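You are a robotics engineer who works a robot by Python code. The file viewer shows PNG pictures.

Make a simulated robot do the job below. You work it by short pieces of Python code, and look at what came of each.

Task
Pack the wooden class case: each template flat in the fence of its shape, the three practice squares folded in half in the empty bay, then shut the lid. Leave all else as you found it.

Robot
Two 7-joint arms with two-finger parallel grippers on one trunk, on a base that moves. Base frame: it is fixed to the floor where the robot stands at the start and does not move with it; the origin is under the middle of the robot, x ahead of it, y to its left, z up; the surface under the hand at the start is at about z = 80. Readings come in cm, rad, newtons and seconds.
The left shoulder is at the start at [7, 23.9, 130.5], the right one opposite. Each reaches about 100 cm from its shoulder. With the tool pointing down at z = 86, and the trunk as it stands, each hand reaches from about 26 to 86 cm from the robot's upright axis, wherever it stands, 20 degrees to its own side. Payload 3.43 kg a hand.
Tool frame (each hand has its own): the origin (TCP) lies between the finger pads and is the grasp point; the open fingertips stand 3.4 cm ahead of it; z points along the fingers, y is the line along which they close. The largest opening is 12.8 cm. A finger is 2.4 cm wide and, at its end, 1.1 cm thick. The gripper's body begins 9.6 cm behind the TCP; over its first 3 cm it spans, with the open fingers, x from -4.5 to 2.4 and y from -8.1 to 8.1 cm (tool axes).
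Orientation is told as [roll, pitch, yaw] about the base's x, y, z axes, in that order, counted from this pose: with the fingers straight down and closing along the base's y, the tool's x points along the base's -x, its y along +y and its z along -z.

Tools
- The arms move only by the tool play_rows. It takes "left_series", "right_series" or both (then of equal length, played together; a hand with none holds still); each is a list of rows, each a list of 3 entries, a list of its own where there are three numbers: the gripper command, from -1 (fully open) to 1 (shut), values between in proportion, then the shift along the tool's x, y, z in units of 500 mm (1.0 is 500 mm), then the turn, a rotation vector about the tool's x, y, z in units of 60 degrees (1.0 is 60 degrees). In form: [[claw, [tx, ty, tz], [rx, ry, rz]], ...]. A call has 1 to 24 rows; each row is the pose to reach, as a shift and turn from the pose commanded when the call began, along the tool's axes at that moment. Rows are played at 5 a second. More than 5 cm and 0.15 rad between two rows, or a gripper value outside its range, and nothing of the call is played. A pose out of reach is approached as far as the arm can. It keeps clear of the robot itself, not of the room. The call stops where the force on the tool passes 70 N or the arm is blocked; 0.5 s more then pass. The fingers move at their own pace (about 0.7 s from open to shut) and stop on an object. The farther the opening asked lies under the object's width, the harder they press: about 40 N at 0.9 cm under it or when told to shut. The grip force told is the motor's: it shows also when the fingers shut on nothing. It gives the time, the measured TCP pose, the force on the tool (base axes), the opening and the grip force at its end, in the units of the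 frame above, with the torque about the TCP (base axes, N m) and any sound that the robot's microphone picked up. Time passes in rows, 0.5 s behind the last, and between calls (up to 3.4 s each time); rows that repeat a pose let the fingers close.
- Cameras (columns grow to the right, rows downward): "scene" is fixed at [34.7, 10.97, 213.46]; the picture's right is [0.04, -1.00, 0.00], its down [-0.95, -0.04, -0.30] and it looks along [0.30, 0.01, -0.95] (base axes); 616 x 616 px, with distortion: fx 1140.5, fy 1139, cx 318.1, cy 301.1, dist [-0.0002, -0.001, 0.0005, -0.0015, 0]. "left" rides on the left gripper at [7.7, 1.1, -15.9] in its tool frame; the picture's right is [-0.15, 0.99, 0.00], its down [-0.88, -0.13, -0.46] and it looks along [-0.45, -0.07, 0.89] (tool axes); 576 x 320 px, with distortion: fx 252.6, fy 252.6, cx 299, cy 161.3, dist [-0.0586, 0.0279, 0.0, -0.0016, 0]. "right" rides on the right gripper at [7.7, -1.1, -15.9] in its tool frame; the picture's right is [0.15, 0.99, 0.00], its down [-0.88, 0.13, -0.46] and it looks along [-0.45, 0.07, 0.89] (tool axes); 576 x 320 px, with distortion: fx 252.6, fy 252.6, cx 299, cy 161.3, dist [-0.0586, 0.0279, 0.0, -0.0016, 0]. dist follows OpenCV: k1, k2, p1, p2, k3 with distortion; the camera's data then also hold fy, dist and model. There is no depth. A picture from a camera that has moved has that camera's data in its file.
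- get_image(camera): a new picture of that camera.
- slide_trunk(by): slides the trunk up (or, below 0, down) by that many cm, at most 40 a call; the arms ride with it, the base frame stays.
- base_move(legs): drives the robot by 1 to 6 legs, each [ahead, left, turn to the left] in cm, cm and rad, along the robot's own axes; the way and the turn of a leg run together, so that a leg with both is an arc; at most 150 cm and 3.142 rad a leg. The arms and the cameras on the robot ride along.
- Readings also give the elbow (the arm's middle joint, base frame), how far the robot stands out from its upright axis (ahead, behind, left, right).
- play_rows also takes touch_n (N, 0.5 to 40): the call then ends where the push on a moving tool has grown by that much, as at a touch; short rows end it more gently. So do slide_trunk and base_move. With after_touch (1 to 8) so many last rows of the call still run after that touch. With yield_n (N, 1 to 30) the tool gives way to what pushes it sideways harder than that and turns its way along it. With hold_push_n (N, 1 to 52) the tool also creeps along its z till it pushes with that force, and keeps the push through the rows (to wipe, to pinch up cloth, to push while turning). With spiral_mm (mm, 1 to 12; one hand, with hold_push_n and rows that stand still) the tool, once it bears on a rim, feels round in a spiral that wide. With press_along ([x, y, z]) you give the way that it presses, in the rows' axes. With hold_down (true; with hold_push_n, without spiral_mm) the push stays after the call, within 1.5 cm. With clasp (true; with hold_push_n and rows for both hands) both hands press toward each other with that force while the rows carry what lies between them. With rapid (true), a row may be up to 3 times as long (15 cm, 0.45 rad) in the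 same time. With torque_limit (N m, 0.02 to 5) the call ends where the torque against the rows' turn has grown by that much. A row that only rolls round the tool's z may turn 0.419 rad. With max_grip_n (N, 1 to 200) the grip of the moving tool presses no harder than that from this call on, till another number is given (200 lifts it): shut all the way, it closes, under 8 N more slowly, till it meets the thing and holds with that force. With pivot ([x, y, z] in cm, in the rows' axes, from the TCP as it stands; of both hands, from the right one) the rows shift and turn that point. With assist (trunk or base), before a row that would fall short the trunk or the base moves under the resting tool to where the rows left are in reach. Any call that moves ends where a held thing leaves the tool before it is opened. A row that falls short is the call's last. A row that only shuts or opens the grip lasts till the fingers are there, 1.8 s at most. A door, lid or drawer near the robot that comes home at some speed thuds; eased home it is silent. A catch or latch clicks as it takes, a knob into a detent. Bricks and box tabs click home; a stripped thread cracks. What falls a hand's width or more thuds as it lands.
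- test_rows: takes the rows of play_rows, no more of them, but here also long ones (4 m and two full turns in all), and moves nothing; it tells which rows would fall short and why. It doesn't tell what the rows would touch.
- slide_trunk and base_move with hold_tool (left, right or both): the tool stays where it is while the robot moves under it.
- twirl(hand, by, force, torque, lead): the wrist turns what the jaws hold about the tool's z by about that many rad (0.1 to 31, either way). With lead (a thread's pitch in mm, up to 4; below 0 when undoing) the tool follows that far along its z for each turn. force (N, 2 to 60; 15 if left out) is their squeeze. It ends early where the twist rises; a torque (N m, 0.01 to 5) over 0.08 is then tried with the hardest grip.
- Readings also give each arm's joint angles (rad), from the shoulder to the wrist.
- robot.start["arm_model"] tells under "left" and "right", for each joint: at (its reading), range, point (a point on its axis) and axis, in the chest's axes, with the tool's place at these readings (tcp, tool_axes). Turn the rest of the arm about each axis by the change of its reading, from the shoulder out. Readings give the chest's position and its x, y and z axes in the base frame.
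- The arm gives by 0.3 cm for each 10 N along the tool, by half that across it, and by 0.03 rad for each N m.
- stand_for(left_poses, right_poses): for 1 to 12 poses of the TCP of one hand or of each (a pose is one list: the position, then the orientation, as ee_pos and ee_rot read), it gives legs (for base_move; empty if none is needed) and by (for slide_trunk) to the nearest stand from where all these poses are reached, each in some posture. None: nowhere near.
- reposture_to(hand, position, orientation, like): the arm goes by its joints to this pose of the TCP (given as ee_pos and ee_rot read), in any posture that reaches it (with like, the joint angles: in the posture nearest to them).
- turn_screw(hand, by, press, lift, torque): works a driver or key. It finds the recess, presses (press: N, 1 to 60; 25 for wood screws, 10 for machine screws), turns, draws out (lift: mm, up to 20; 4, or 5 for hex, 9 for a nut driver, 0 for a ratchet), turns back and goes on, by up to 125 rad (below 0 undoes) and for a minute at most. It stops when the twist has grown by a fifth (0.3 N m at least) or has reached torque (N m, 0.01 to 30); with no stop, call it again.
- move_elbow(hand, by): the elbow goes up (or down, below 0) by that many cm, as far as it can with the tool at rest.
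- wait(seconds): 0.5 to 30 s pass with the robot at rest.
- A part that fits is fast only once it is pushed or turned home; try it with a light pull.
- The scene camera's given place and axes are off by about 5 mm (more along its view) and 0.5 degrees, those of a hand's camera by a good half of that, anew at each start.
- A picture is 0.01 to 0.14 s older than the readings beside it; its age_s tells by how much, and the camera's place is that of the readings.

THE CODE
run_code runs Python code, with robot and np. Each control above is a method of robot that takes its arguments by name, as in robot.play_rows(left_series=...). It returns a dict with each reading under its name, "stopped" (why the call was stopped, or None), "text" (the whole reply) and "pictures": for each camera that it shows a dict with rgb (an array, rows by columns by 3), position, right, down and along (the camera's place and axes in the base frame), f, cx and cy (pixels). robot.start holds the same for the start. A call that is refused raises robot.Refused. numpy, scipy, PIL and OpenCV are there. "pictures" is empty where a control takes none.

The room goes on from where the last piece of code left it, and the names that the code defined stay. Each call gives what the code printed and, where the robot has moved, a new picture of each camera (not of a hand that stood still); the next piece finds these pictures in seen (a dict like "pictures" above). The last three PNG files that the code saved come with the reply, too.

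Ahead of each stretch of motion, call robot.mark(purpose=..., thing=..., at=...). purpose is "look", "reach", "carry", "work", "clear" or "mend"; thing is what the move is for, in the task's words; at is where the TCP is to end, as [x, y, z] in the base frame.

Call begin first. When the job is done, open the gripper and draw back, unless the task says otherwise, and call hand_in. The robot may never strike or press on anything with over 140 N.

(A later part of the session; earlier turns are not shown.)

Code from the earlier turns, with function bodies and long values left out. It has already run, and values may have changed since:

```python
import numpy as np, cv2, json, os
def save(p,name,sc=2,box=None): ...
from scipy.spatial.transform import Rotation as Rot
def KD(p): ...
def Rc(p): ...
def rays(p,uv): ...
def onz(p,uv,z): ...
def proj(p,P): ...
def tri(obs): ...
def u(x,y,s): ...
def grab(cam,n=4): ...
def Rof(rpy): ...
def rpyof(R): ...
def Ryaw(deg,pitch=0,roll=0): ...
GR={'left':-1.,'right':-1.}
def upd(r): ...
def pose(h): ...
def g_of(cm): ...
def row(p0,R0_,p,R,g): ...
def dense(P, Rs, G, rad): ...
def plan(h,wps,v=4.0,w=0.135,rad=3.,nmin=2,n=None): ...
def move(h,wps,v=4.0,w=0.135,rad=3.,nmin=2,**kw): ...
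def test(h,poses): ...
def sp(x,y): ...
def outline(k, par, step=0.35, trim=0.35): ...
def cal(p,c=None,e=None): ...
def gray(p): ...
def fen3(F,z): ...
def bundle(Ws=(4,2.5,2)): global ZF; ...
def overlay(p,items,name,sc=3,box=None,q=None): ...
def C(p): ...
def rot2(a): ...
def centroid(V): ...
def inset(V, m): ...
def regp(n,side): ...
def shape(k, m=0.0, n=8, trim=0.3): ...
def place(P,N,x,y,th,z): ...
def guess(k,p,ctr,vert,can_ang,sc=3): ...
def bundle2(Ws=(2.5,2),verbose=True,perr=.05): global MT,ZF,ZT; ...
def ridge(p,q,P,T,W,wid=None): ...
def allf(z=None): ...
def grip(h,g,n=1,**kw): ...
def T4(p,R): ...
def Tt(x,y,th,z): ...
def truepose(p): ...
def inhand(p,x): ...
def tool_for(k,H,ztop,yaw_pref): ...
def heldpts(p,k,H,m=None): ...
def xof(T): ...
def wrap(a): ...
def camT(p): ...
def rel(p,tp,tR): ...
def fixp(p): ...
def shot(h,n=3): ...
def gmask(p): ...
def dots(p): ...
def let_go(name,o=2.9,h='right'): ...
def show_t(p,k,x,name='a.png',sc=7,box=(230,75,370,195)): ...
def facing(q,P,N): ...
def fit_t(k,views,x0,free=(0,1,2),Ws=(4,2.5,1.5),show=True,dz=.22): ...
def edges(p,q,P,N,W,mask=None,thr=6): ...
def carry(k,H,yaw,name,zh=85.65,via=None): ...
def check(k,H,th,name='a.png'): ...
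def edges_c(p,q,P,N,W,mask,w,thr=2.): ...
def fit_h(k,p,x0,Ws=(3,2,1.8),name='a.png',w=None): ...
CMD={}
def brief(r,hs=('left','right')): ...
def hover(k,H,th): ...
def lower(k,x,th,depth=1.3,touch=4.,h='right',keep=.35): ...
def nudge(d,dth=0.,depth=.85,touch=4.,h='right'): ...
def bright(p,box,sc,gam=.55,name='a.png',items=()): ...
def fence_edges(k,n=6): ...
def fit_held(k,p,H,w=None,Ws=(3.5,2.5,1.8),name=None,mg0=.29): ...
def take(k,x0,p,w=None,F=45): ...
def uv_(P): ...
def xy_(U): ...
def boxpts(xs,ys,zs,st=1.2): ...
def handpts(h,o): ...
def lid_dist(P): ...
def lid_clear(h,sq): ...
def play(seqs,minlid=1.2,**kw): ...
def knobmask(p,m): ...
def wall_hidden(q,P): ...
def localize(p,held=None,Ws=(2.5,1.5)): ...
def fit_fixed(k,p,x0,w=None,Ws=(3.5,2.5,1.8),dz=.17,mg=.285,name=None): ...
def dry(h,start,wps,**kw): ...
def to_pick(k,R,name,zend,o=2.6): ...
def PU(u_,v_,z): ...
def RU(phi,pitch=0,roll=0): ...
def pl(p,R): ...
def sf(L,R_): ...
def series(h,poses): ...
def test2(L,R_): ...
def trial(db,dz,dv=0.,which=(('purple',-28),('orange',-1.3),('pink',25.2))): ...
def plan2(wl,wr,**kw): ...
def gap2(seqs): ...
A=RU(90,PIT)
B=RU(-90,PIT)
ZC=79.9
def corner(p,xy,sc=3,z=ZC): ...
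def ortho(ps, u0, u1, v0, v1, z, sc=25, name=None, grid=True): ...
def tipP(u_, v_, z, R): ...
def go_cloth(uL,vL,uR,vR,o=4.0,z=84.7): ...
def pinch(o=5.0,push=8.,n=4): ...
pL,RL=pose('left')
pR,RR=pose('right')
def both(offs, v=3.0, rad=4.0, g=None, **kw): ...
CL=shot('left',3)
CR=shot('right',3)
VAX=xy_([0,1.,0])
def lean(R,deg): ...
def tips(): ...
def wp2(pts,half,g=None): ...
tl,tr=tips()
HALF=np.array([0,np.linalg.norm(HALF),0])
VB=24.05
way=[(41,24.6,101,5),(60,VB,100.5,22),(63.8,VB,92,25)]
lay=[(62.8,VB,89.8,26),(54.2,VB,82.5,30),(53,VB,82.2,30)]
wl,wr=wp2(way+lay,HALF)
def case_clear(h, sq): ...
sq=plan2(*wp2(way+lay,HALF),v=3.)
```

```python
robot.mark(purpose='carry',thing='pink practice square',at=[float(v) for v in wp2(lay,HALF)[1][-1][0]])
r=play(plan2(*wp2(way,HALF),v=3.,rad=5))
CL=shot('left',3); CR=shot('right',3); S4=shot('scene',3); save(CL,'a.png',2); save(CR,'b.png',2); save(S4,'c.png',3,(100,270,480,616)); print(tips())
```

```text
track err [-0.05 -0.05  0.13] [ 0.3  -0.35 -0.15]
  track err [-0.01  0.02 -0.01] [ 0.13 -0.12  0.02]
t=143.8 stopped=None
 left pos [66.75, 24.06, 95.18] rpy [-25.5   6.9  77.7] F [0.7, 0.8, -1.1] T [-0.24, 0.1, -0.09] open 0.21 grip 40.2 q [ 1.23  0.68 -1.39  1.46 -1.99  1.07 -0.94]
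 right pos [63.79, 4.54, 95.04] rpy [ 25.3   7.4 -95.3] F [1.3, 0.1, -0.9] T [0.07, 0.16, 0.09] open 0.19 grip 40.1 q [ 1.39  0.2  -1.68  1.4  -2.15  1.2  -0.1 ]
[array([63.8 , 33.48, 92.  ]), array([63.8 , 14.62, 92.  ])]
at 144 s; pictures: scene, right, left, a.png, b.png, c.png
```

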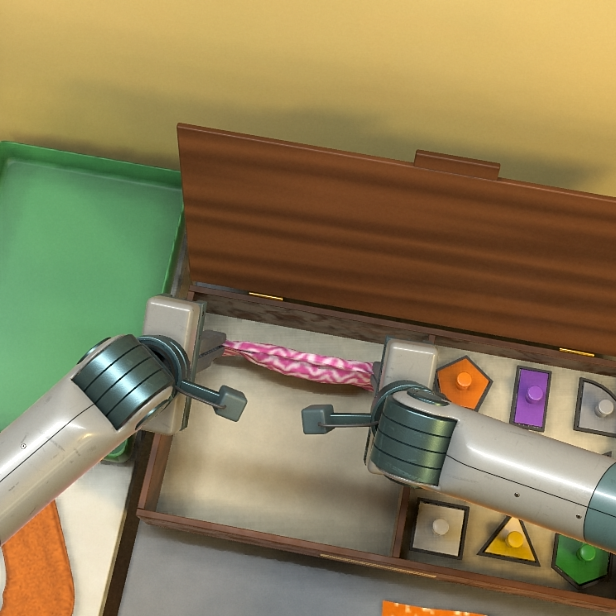

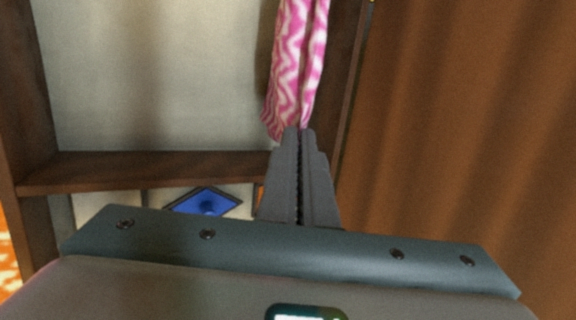

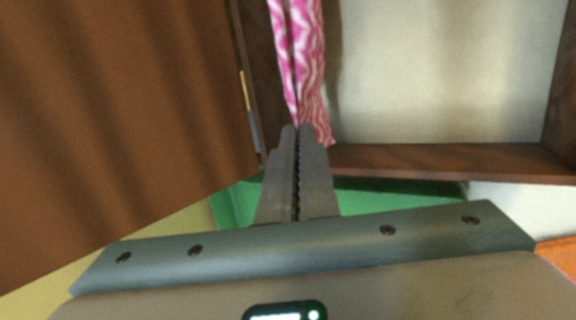

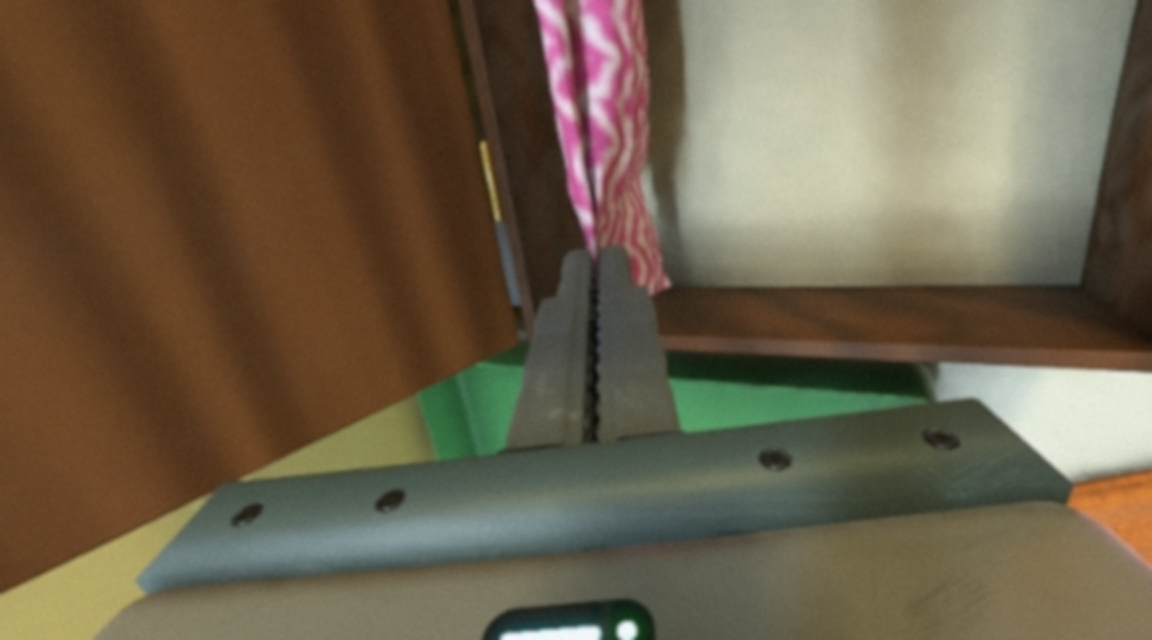

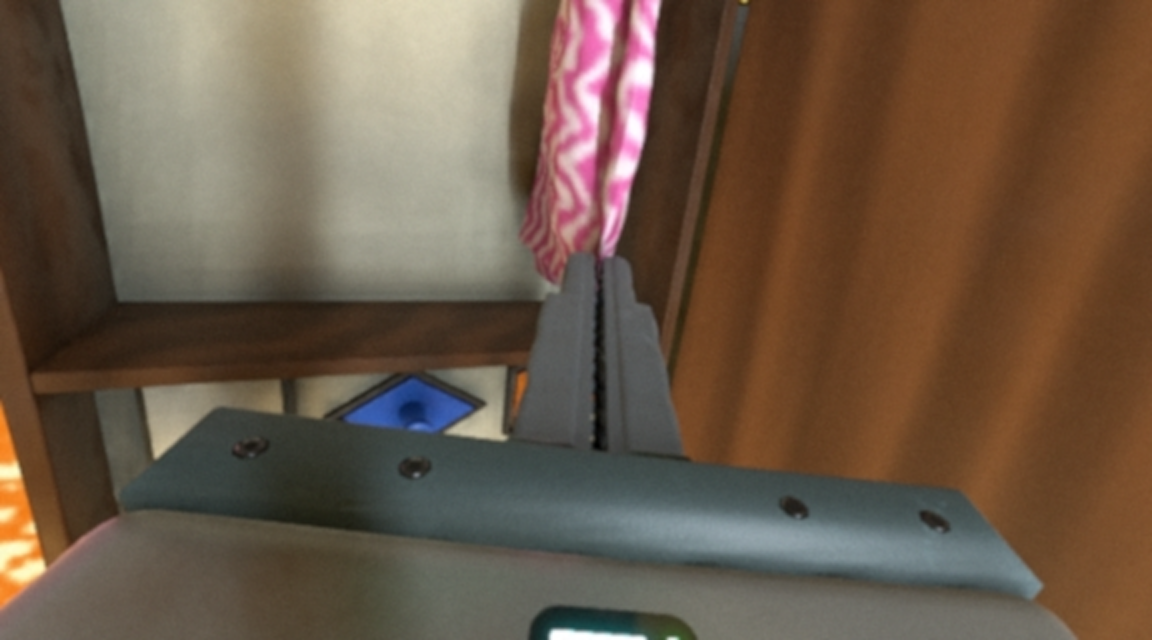

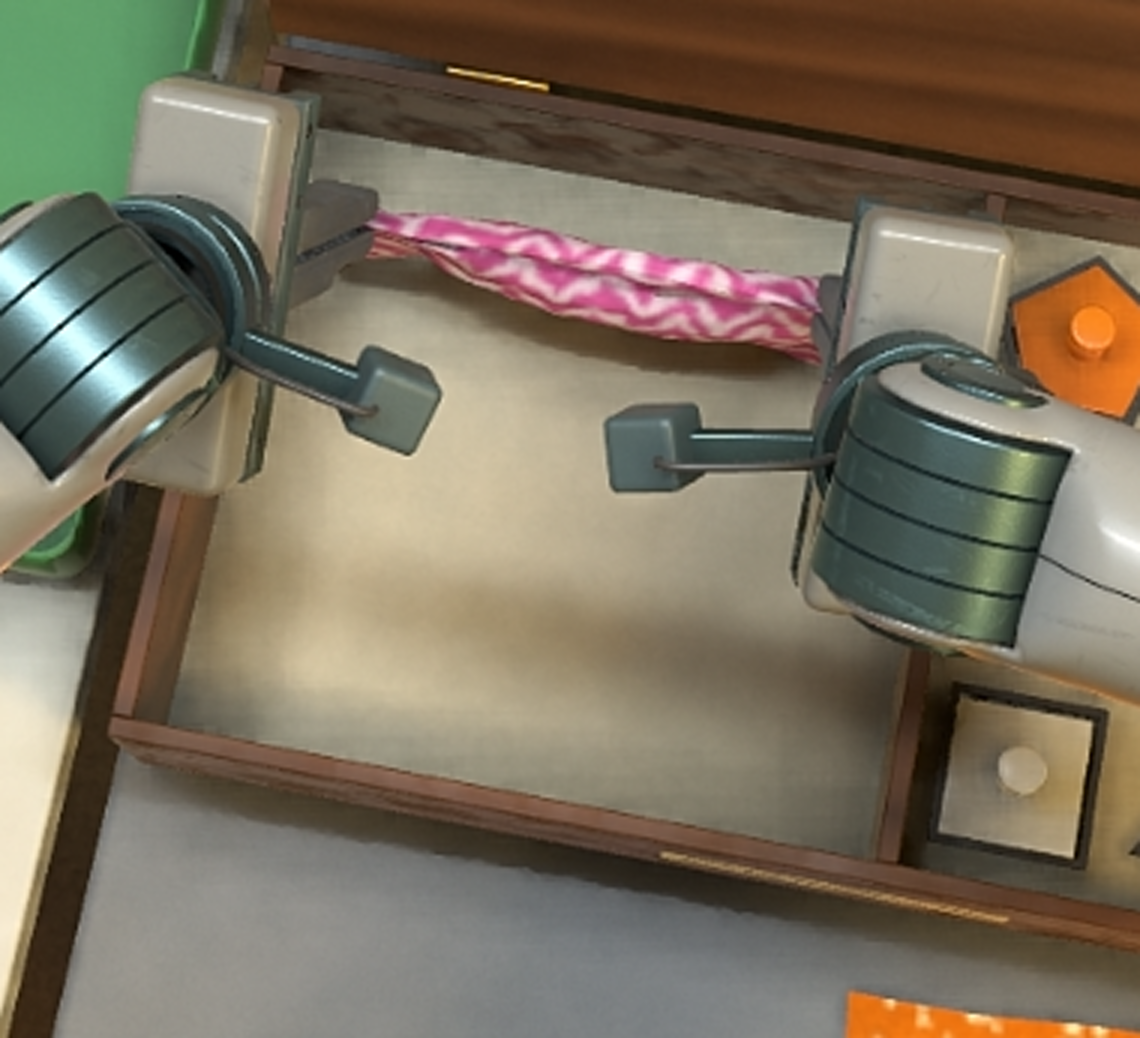

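```python
robot.mark(purpose='work',thing='pink practice square',at=[float(v) for v in wp2(lay,HALF)[1][-1][0]])
r=play(plan2(*wp2(lay,HALF),v=1.6,rad=1.5))
CL=shot('left',3); CR=shot('right',3); S4=shot('scene',3); save(CL,'a.png',2); save(CR,'b.png',2); save(S4,'c.png',3,(100,270,480,616)); print(tips())
```

```text
track err [-0.03 -0.04  0.1 ] [ 0.11  0.02 -0.09]
  track err [-0.03 -0.    0.01] [ 0.07  0.04 -0.  ]
t=146.8 stopped=None
 left pos [55.84, 25.74, 85.22] rpy [-30.2   6.8  77.2] F [1.3, 1.0, -1.0] T [-0.26, 0.15, -0.16] open 0.23 grip 40.4 q [ 1.    0.85 -1.44  1.78 -2.35  0.91 -0.66]
 right pos [52.84, 6.2, 85.13] rpy [ 30.2   7.  -94.7] F [2.6, -0.4, -0.5] T [0.14, 0.38, 0.15] open 0.19 grip 40.3 q [ 1.22  0.2  -1.81  1.66 -2.52  1.28  0.26]
[array([53.  , 33.48, 82.2 ]), array([53.  , 14.62, 82.2 ])]
at 147 s; pictures: scene, right, left, a.png, b.png, c.png
```

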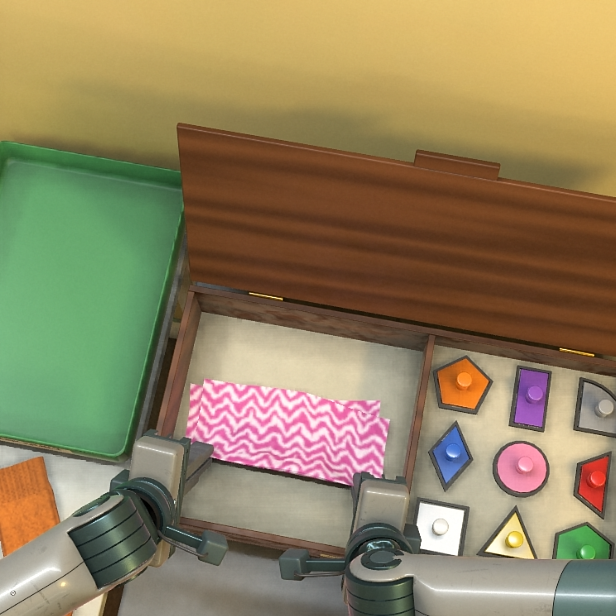

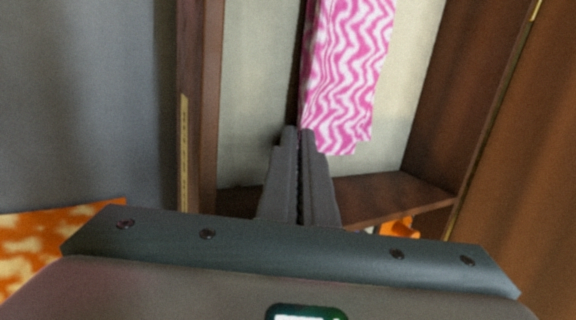

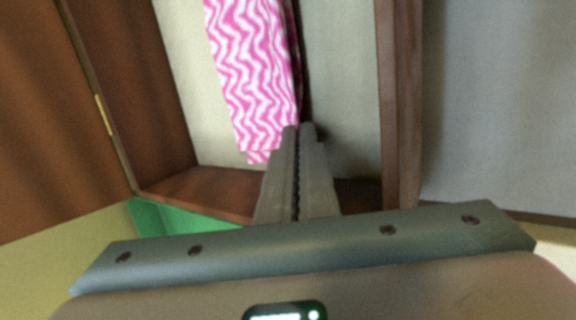

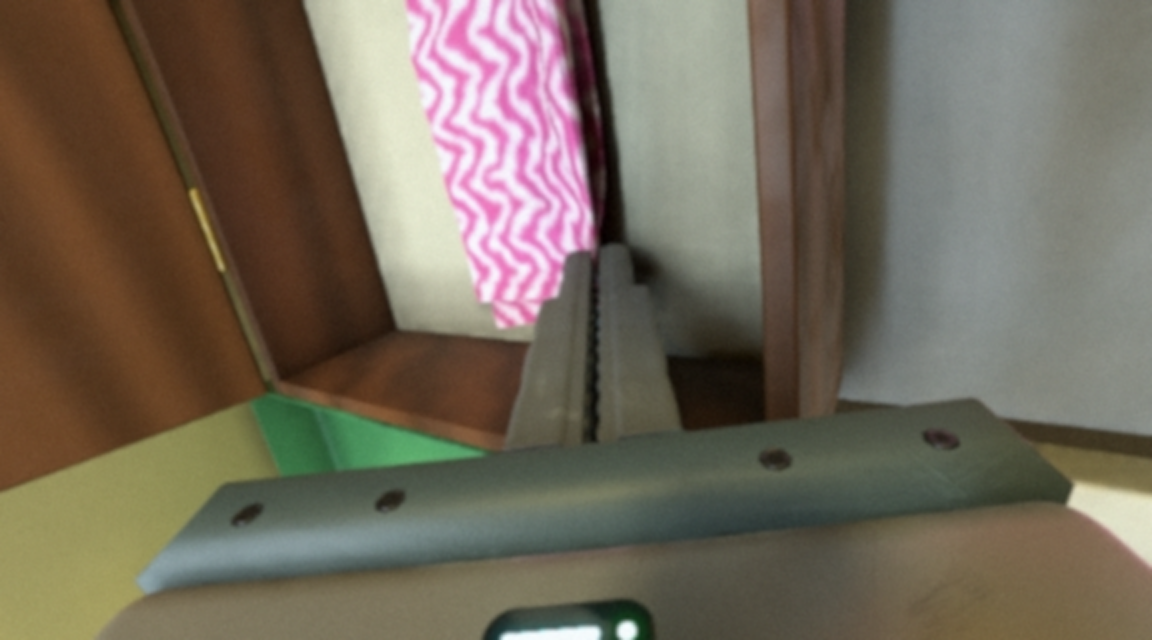

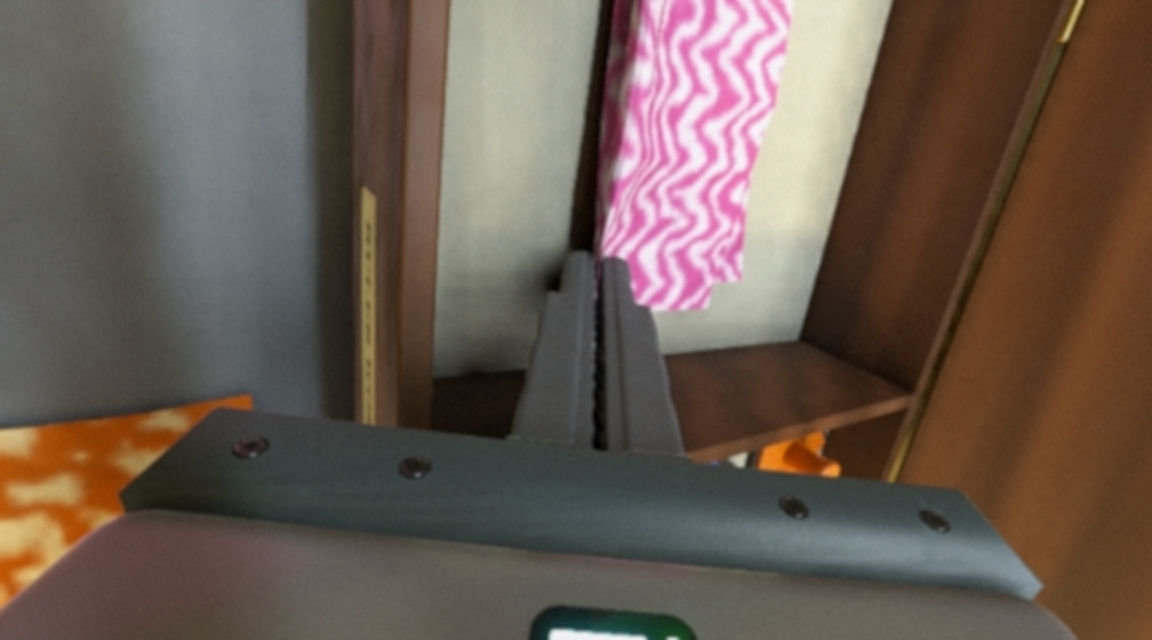

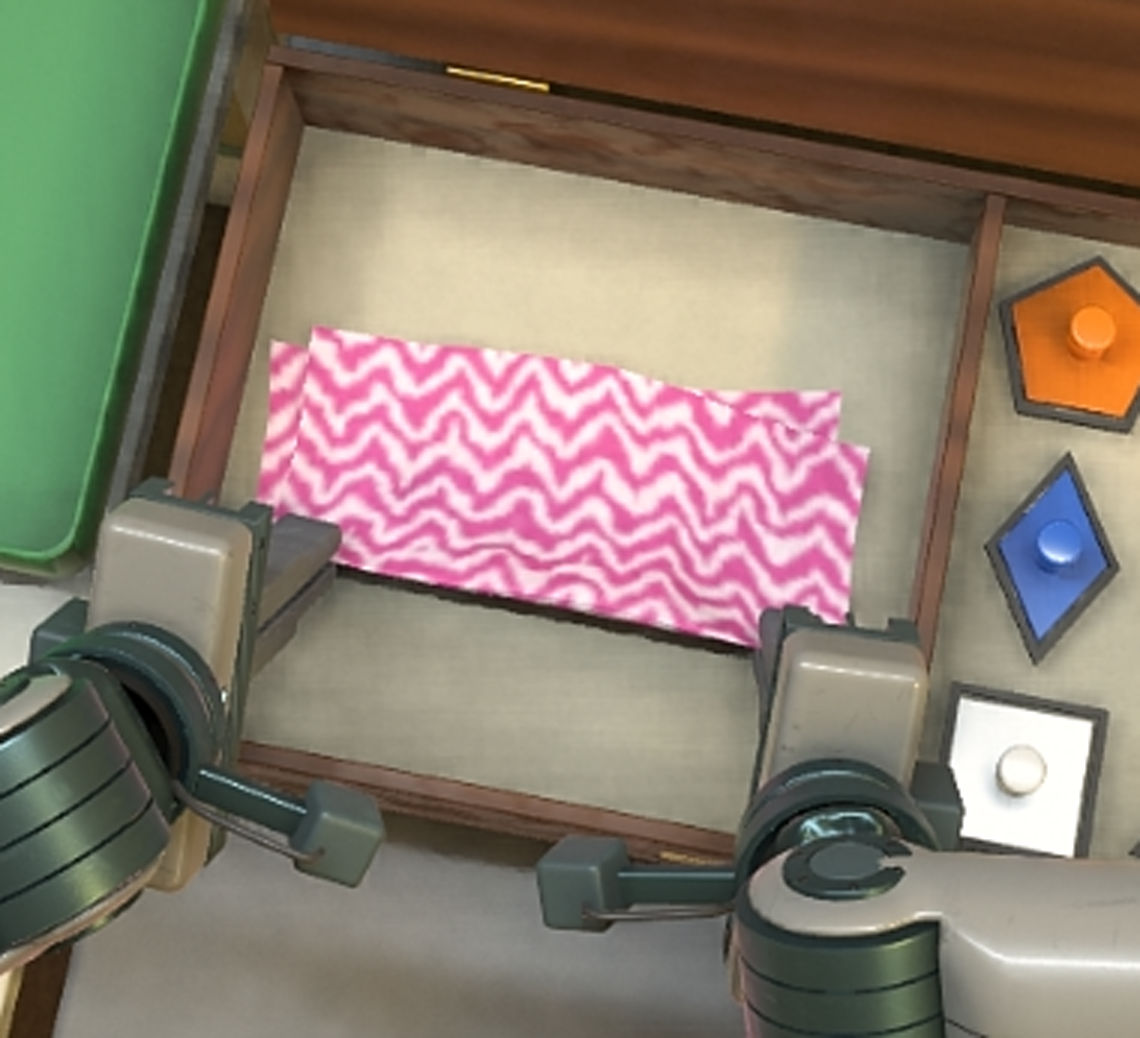

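```python
def release_back(name,o=1.8):
    robot.mark(purpose='clear',thing=name,at=[float(v) for v in wp2([(46,VB,95,20)],HALF)[1][-1][0]])
    z=[[0,0,0],[0,0,0]]; r=upd(robot.play_rows(left_series=[[g_of(o)]+z],right_series=[[g_of(o)]+z])); GR['left']=GR['right']=g_of(o); brief(r)
    t=np.mean(tips(),0)
    return t
t=release_back('pink practice square')
S4=shot('scene',3); save(S4,'a.png',3,(100,270,480,616))
sq=plan2(*wp2([(t[0]-2.2,VB,t[2]+2.6,30),(t[0]-5,VB,t[2]+9,27),(42,20,96,15)],HALF),v=3.,rad=2.5)
print(gap2(sq),[(lid_clear(h,sq[h]),case_clear(h,sq[h])) for h in sq])
```

```text
t=147.5 stopped=None
 left pos [55.82, 25.78, 85.14] rpy [-30.5   6.7  77.2] F [1.5, 1.2, -1.0] T [-0.2, 0.13, -0.12] open 1.82 grip 0.1 q [ 1.    0.85 -1.44  1.78 -2.35  0.9  -0.66]
 right pos [52.83, 6.19, 85.11] rpy [ 30.2   6.9 -94.7] F [2.4, -1.0, -0.7] T [0.14, 0.32, 0.15] open 1.79 grip 0.0 q [ 1.22  0.2  -1.81  1.66 -2.52  1.28  0.25]
3.9 [((np.float64(17.8), 0, 8), np.float64(0.5)), ((np.float64(17.8), 0, 8), np.float64(0.5))]
at 148 s; pictures: scene, right, left, a.png
```

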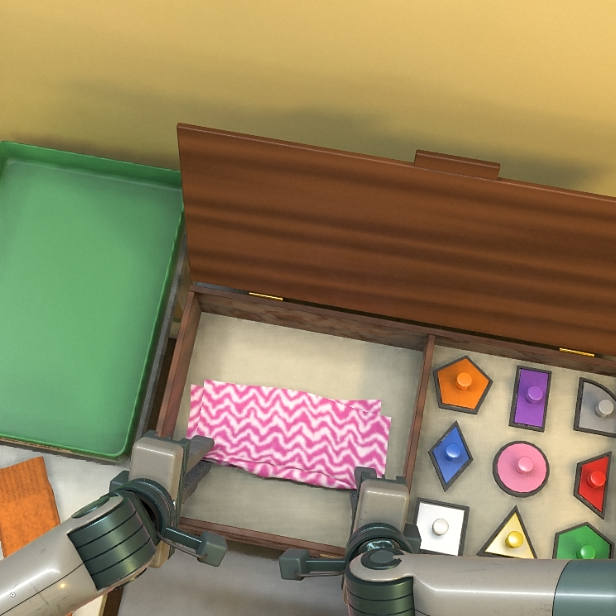

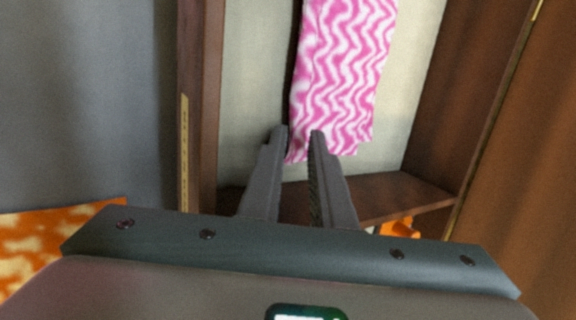

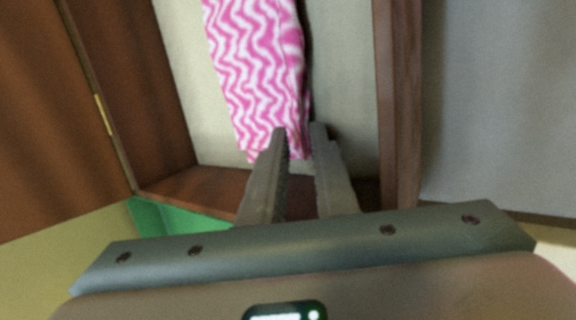

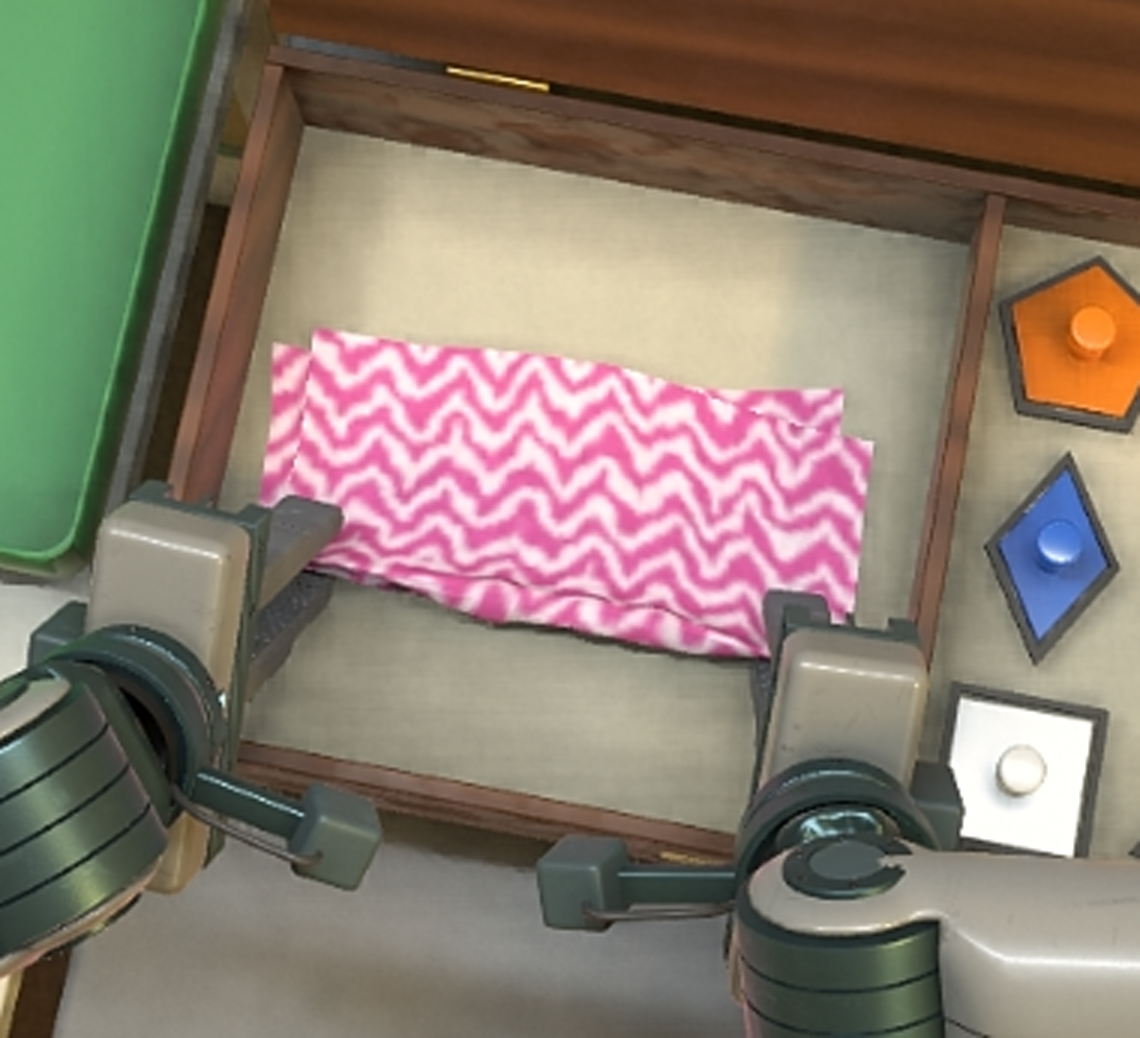

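```python
sq=plan2(*wp2([(t[0]-1.5,VB,t[2]+3,29),(t[0]-4,VB,t[2]+9.5,24),(43,21,96,12)],HALF),v=3.,rad=2.5)
print(gap2(sq),[(lid_clear(h,sq[h]),case_clear(h,sq[h])) for h in sq])
assert min(case_clear(h,sq[h]) for h in sq)>.9
r=play(sq)
CL=shot('left',3); CR=shot('right',3); S4=shot('scene',5); save(S4,'c.png',4,(140,330,440,540))
_=ortho([CL,CR],46,66,9,39,80.8,name='a.png')
_=ortho([S4],46,66,9,39,80.8,sc=35,name='b.png')
```

```text
3.9 [((np.float64(17.4), 0, 8), np.float64(0.9)), ((np.float64(17.5), 0, 8), np.float64(0.9))]
Traceback (most recent call last):
  File "code69", line 4, in <module>
    assert min(case_clear(h,sq[h]) for h in sq)>.9
           ^^^^^^^^^^^^^^^^^^^^^^^^^^^^^^^^^^^^^^^
AssertionError
at 148 s; pictures: none, as the robot has not moved
```

```python
def back_pts(t): return [(t[0]-.9,VB,t[2]+3,27),(t[0]-3,VB,t[2]+10,20)]
sq=plan2(*wp2(back_pts(t)+[(43,21,96,10)],HALF),v=3.,rad=2.5)
print(gap2(sq),[(lid_clear(h,sq[h]),case_clear(h,sq[h])) for h in sq])
assert min(case_clear(h,sq[h]) for h in sq)>.9
r=play(sq)
CL=shot('left',3); CR=shot('right',3); S4=shot('scene',5); save(S4,'c.png',4,(140,330,440,540))
_=ortho([CL,CR],46,66,9,39,80.8,name='a.png')
_=ortho([S4],46,66,9,39,80.8,sc=35,name='b.png')
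```

```text
3.9 [((np.float64(17.2), 0, 8), np.float64(1.3)), ((np.float64(17.2), 0, 8), np.float64(1.3))]
  track err [-0.07 -0.04  0.04] [ 0.14 -0.36  0.15]
  track err [-0.02 -0.04 -0.04] [ 0.14 -0.01  0.04]
t=149.6 stopped=None
 left pos [46.54, 24.08, 99.36] rpy [-10.4   7.7  80. ] F [1.0, 0.7, -0.3] T [-0.14, 0.17, -0.05] open 1.82 grip 0.0 q [ 1.27  0.89 -1.41  2.04 -1.84  1.38 -0.6 ]
 right pos [43.59, 4.5, 99.28] rpy [ 10.1   8.  -97.3] F [0.7, -0.2, -0.4] T [0.04, 0.12, 0.02] open 1.79 grip 0.1 q [ 1.4   0.3  -1.6   1.96 -1.96  1.46  0.24]
at 150 s; pictures: scene, right, left, c.png, a.png, b.png
```

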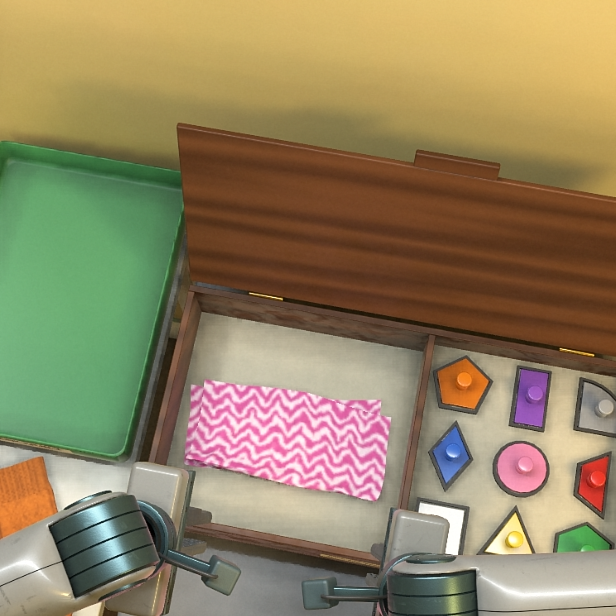

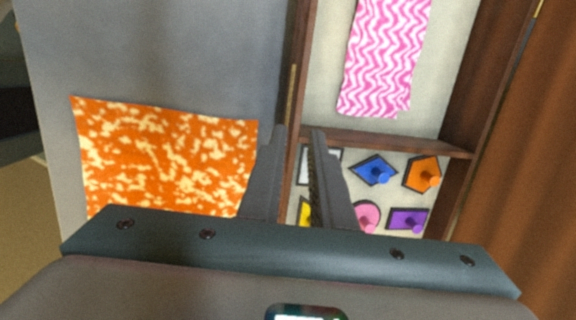

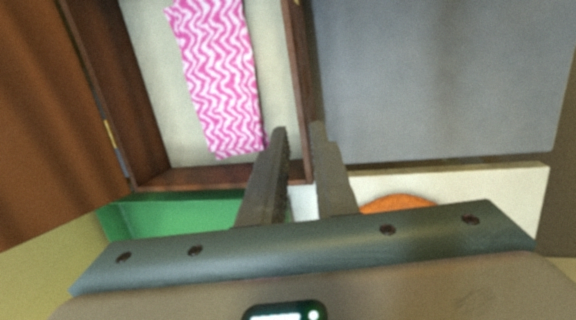

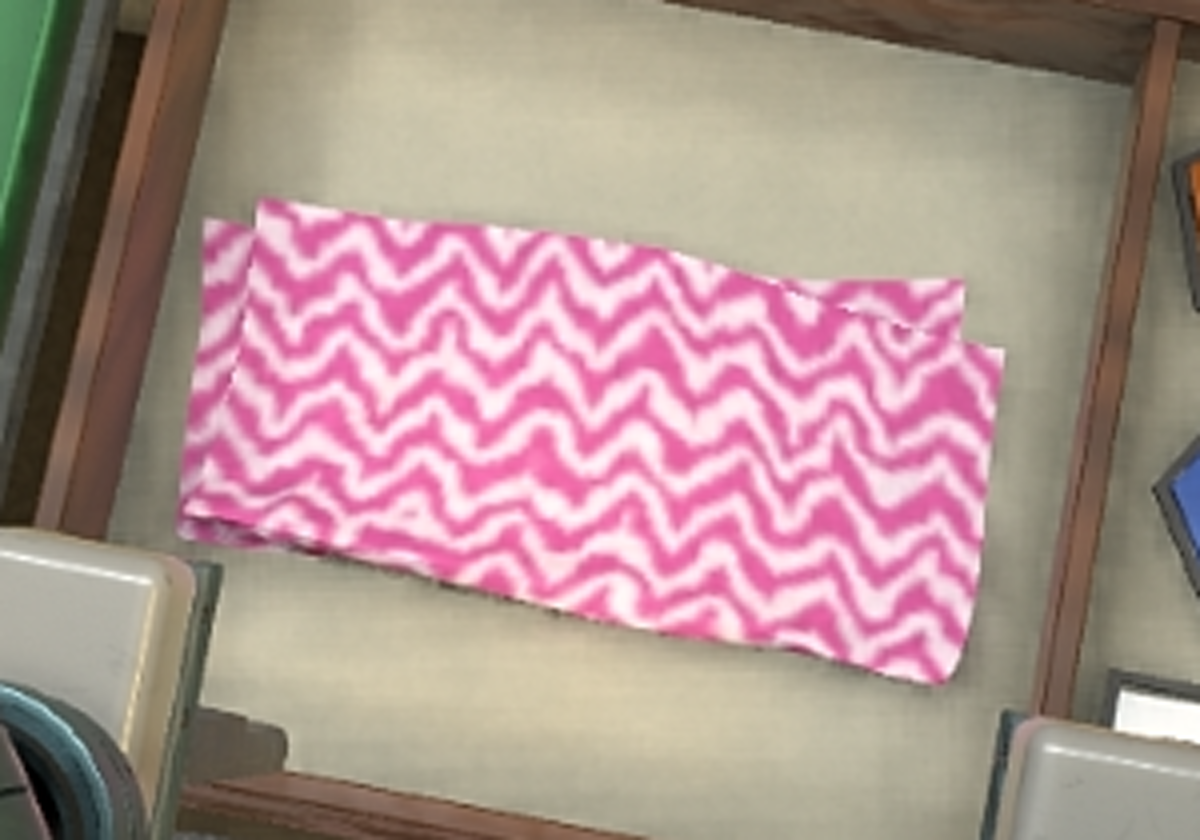

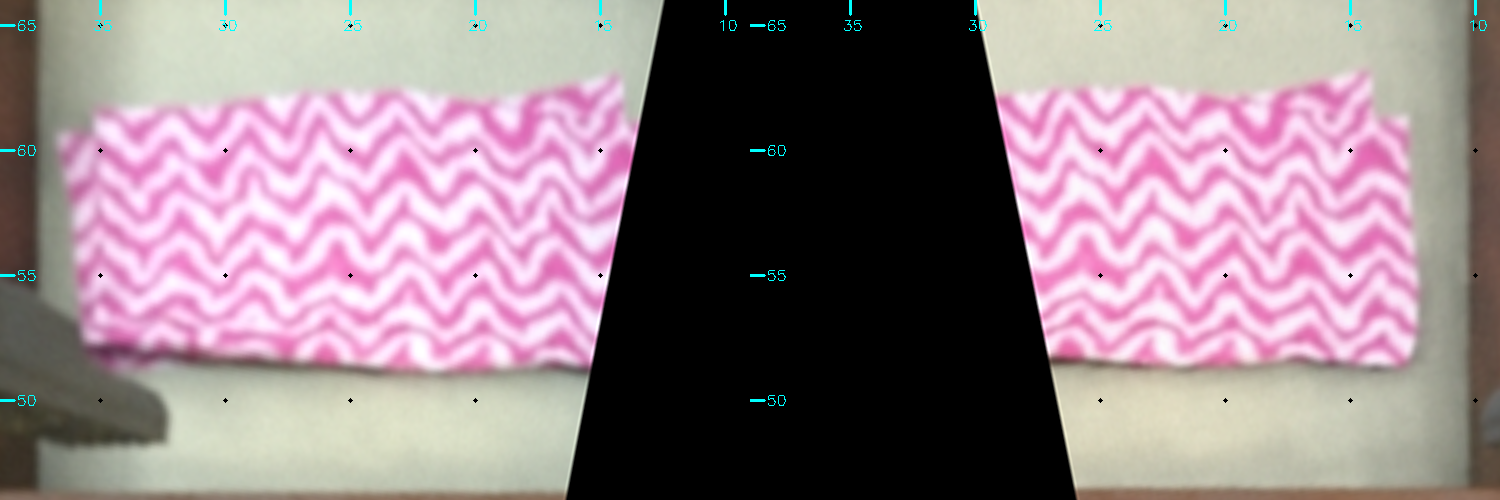

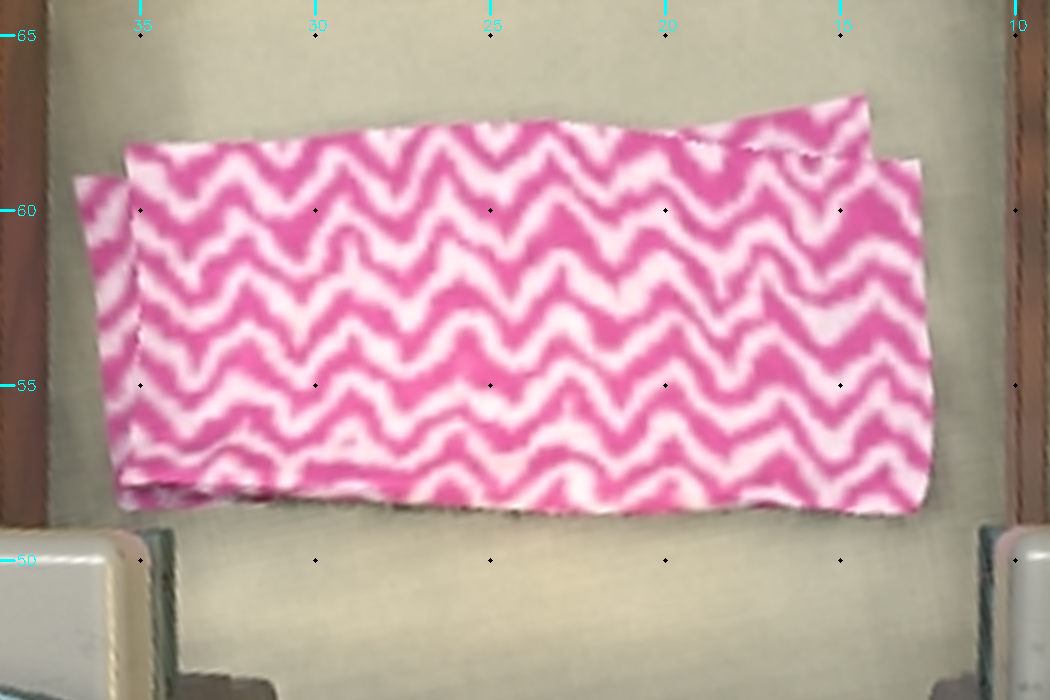

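```python
HALF0=np.array([0,9.45,0])
robot.mark(purpose='reach',thing='orange practice square',at=[float(v) for v in tipP(28.9,-10.7,83.7,B)])
sq=plan2(*wp2([(34,8,95,3),(29,-1.2,92,0)],HALF0,g=g_of(4.)),v=4.,rad=5)
print(gap2(sq),[(lid_clear(h,sq[h]),case_clear(h,sq[h])) for h in sq])
r=play(sq)
CL=shot('left',4); CR=shot('right',4); _=ortho([CL,CR],14,44,-16,14,ZC,name='a.png'); S4=shot('scene',3); save(S4,'c.png',4,(140,330,440,540))
```

```text
3.9 [((np.float64(28.3), 0, 9), np.float64(7.1)), ((np.float64(28.2), 0, 9), np.float64(7.0))]
  track err [-0.11 -0.01 -0.06] [-0.06 -0.28  0.23]
  track err [-0.03 -0.05 -0.12] [ 0.1   0.1  -0.04]
t=152.5 stopped=None
 left pos [29.88, 4.22, 95.31] rpy [-0.3  8.  81.5] F [0.8, 0.0, -0.1] T [0.0, 0.14, -0.01] open 4.03 grip 0.1 q [ 1.17  0.44 -1.51  2.26 -1.94  1.58  0.06]
 right pos [26.95, -15.44, 95.25] rpy [ -0.1   8.1 -98.8] F [0.1, -0.1, -0.3] T [0.04, 0.02, 0.02] open 3.99 grip 0.1 q [ 1.26  0.85 -1.67  2.5  -1.99  1.4   0.25]
at 153 s; pictures: scene, right, left, a.png, c.png
```

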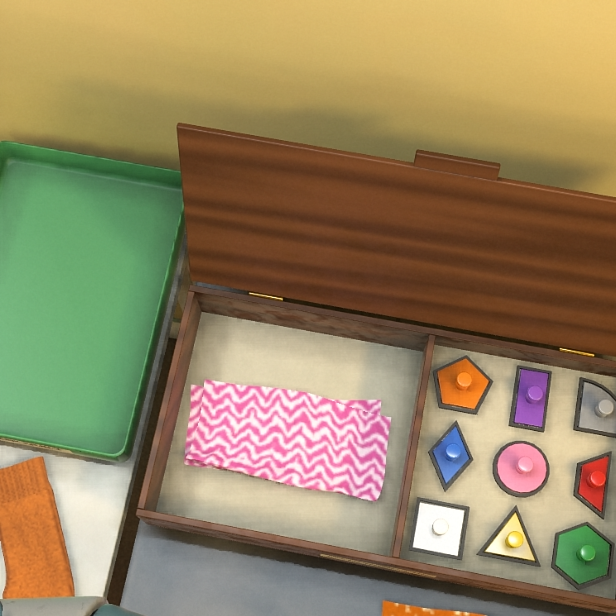

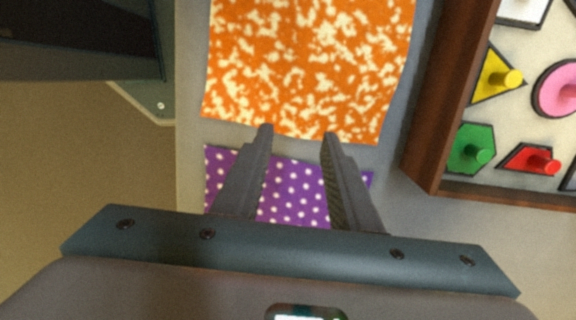

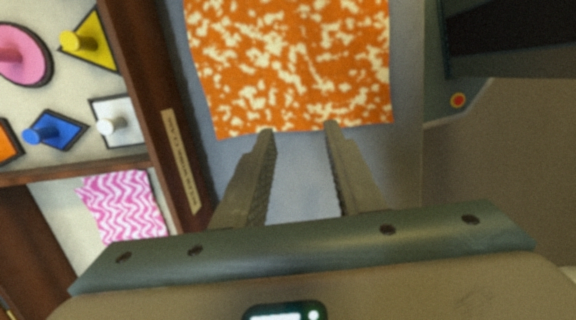

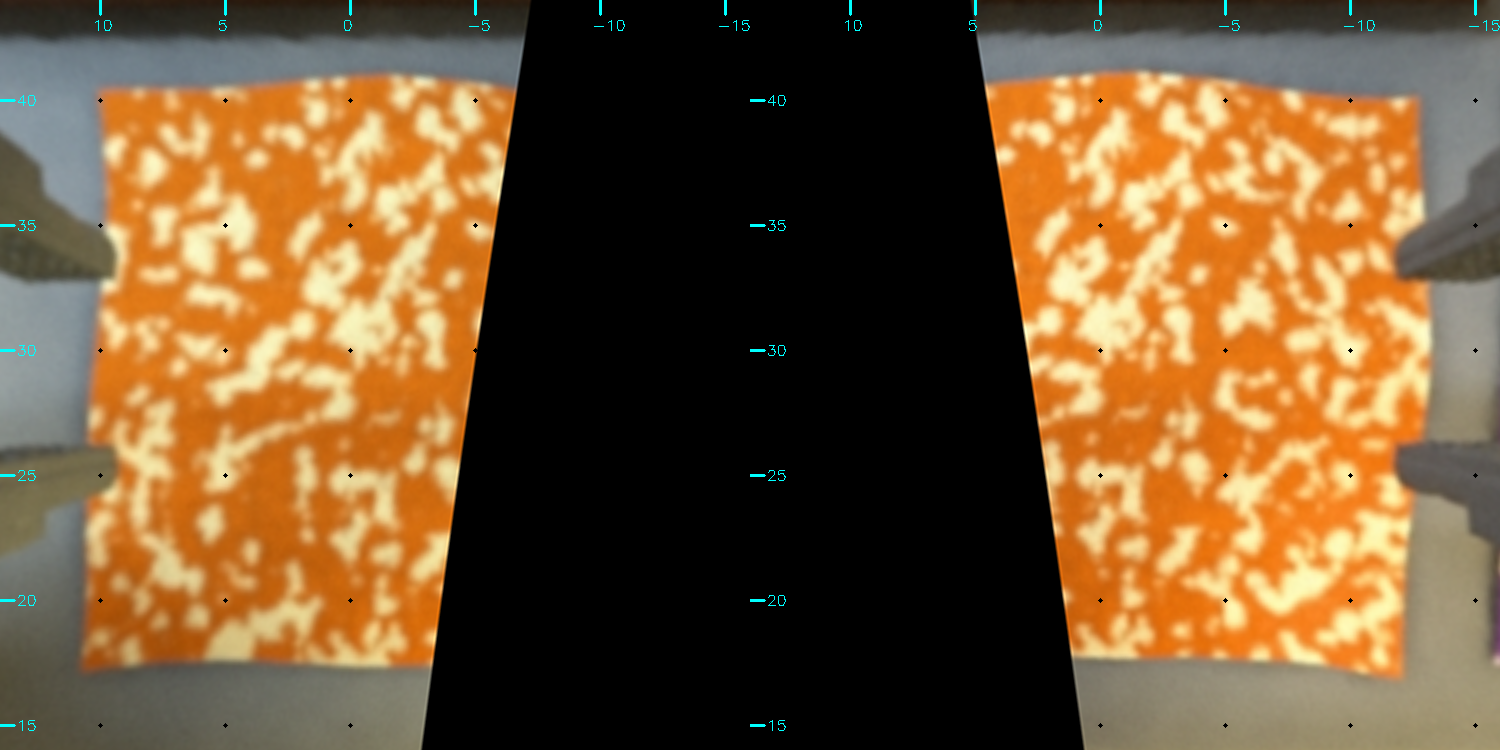

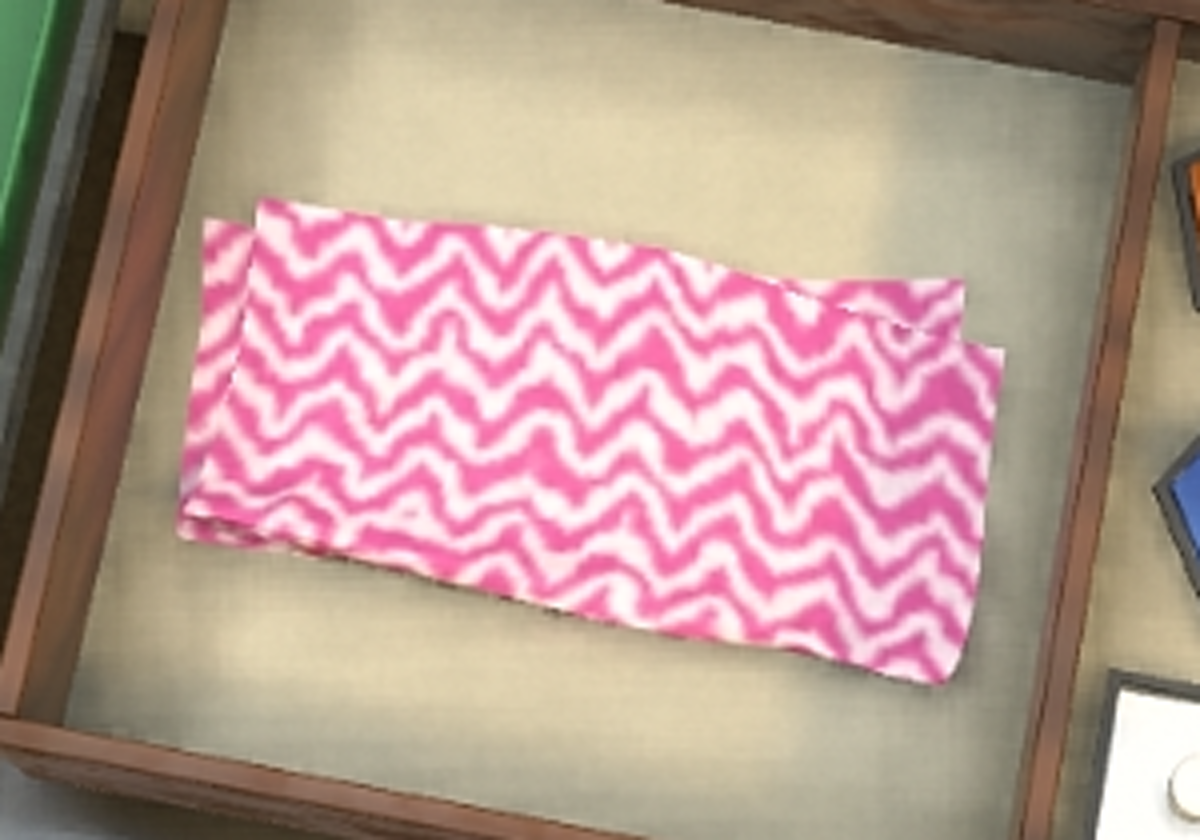

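```python
def down_to(uL,vL,uR,vR,o=4.):
    CMD.clear()
    return play(plan2([(tipP(uL,vL,86,A),A,g_of(o)),(tipP(uL,vL,83.7,A),A,g_of(o))],[(tipP(uR,vR,86,B),B,g_of(o)),(tipP(uR,vR,83.75,B),B,g_of(o))],v=2.2))
def pinch(o=4.0,push=8.,n=4):
    z=[[0,0,0],[0,0,0]]; rows=[[g_of(o)]+z]*n+[[1.]+z]*2
    r=upd(robot.play_rows(left_series=rows,right_series=rows,hold_push_n=push,max_grip_n=200)); GR['left']=GR['right']=1.; CMD.clear(); brief(r); print(r.get('left_mean force'),r.get('right_mean force')); return r
r=down_to(29.1,8.0,28.4,-11.0)
robot.mark(purpose='work',thing='orange practice square',at=[float(v) for v in tipP(28.4,-11,83.7,B)])
r=pinch(n=5)
CL=shot('left',3); CR=shot('right',3); _=ortho([CL,CR],14,44,-16,14,ZC,name='a.png'); print(tips())
```

```text
track err [-0.01  0.06 -0.02] [ 0.22  0.08 -0.28]
  track err [-0.01 -0.   -0.02] [ 0.1   0.1  -0.04]
t=154.4 stopped=None
 left pos [30.04, 4.02, 83.68] rpy [ 0.1  7.8 81. ] F [0.3, -0.4, 0.3] T [0.08, 0.05, 0.0] open 4.03 grip 0.0 q [ 1.01  0.44 -1.64  2.09 -2.15  1.43 -0.06]
 right pos [26.32, -15.65, 83.73] rpy [ -0.1   8.1 -98.8] F [0.1, -0.3, 0.3] T [0.06, 0.02, 0.04] open 3.99 grip 0.0 q [ 1.05  0.83 -1.78  2.33 -2.27  1.27  0.18]
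t=160.8 stopped=None
 left pos [30.07, 3.96, 83.62] rpy [-0.2  8.  80.9] F [-0.1, 0.5, 8.8] T [0.02, 0.1, -0.01] open 0.21 grip 40.1 q [ 1.01  0.44 -1.64  2.09 -2.16  1.43 -0.06]
 right pos [26.39, -15.53, 83.7] rpy [  0.4   8.2 -98.4] F [1.3, -1.7, 8.7] T [0.04, -0.09, 0.0] open 0.29 grip 6.3 q [ 1.04  0.83 -1.77  2.33 -2.28  1.28  0.18]
[-0.02, 0.17, 7.84] [0.75, -1.09, 7.66]
[array([29.13,  8.  , 80.25]), array([ 28.46, -10.86,  80.33])]
at 161 s; pictures: scene, right, left, a.png
```

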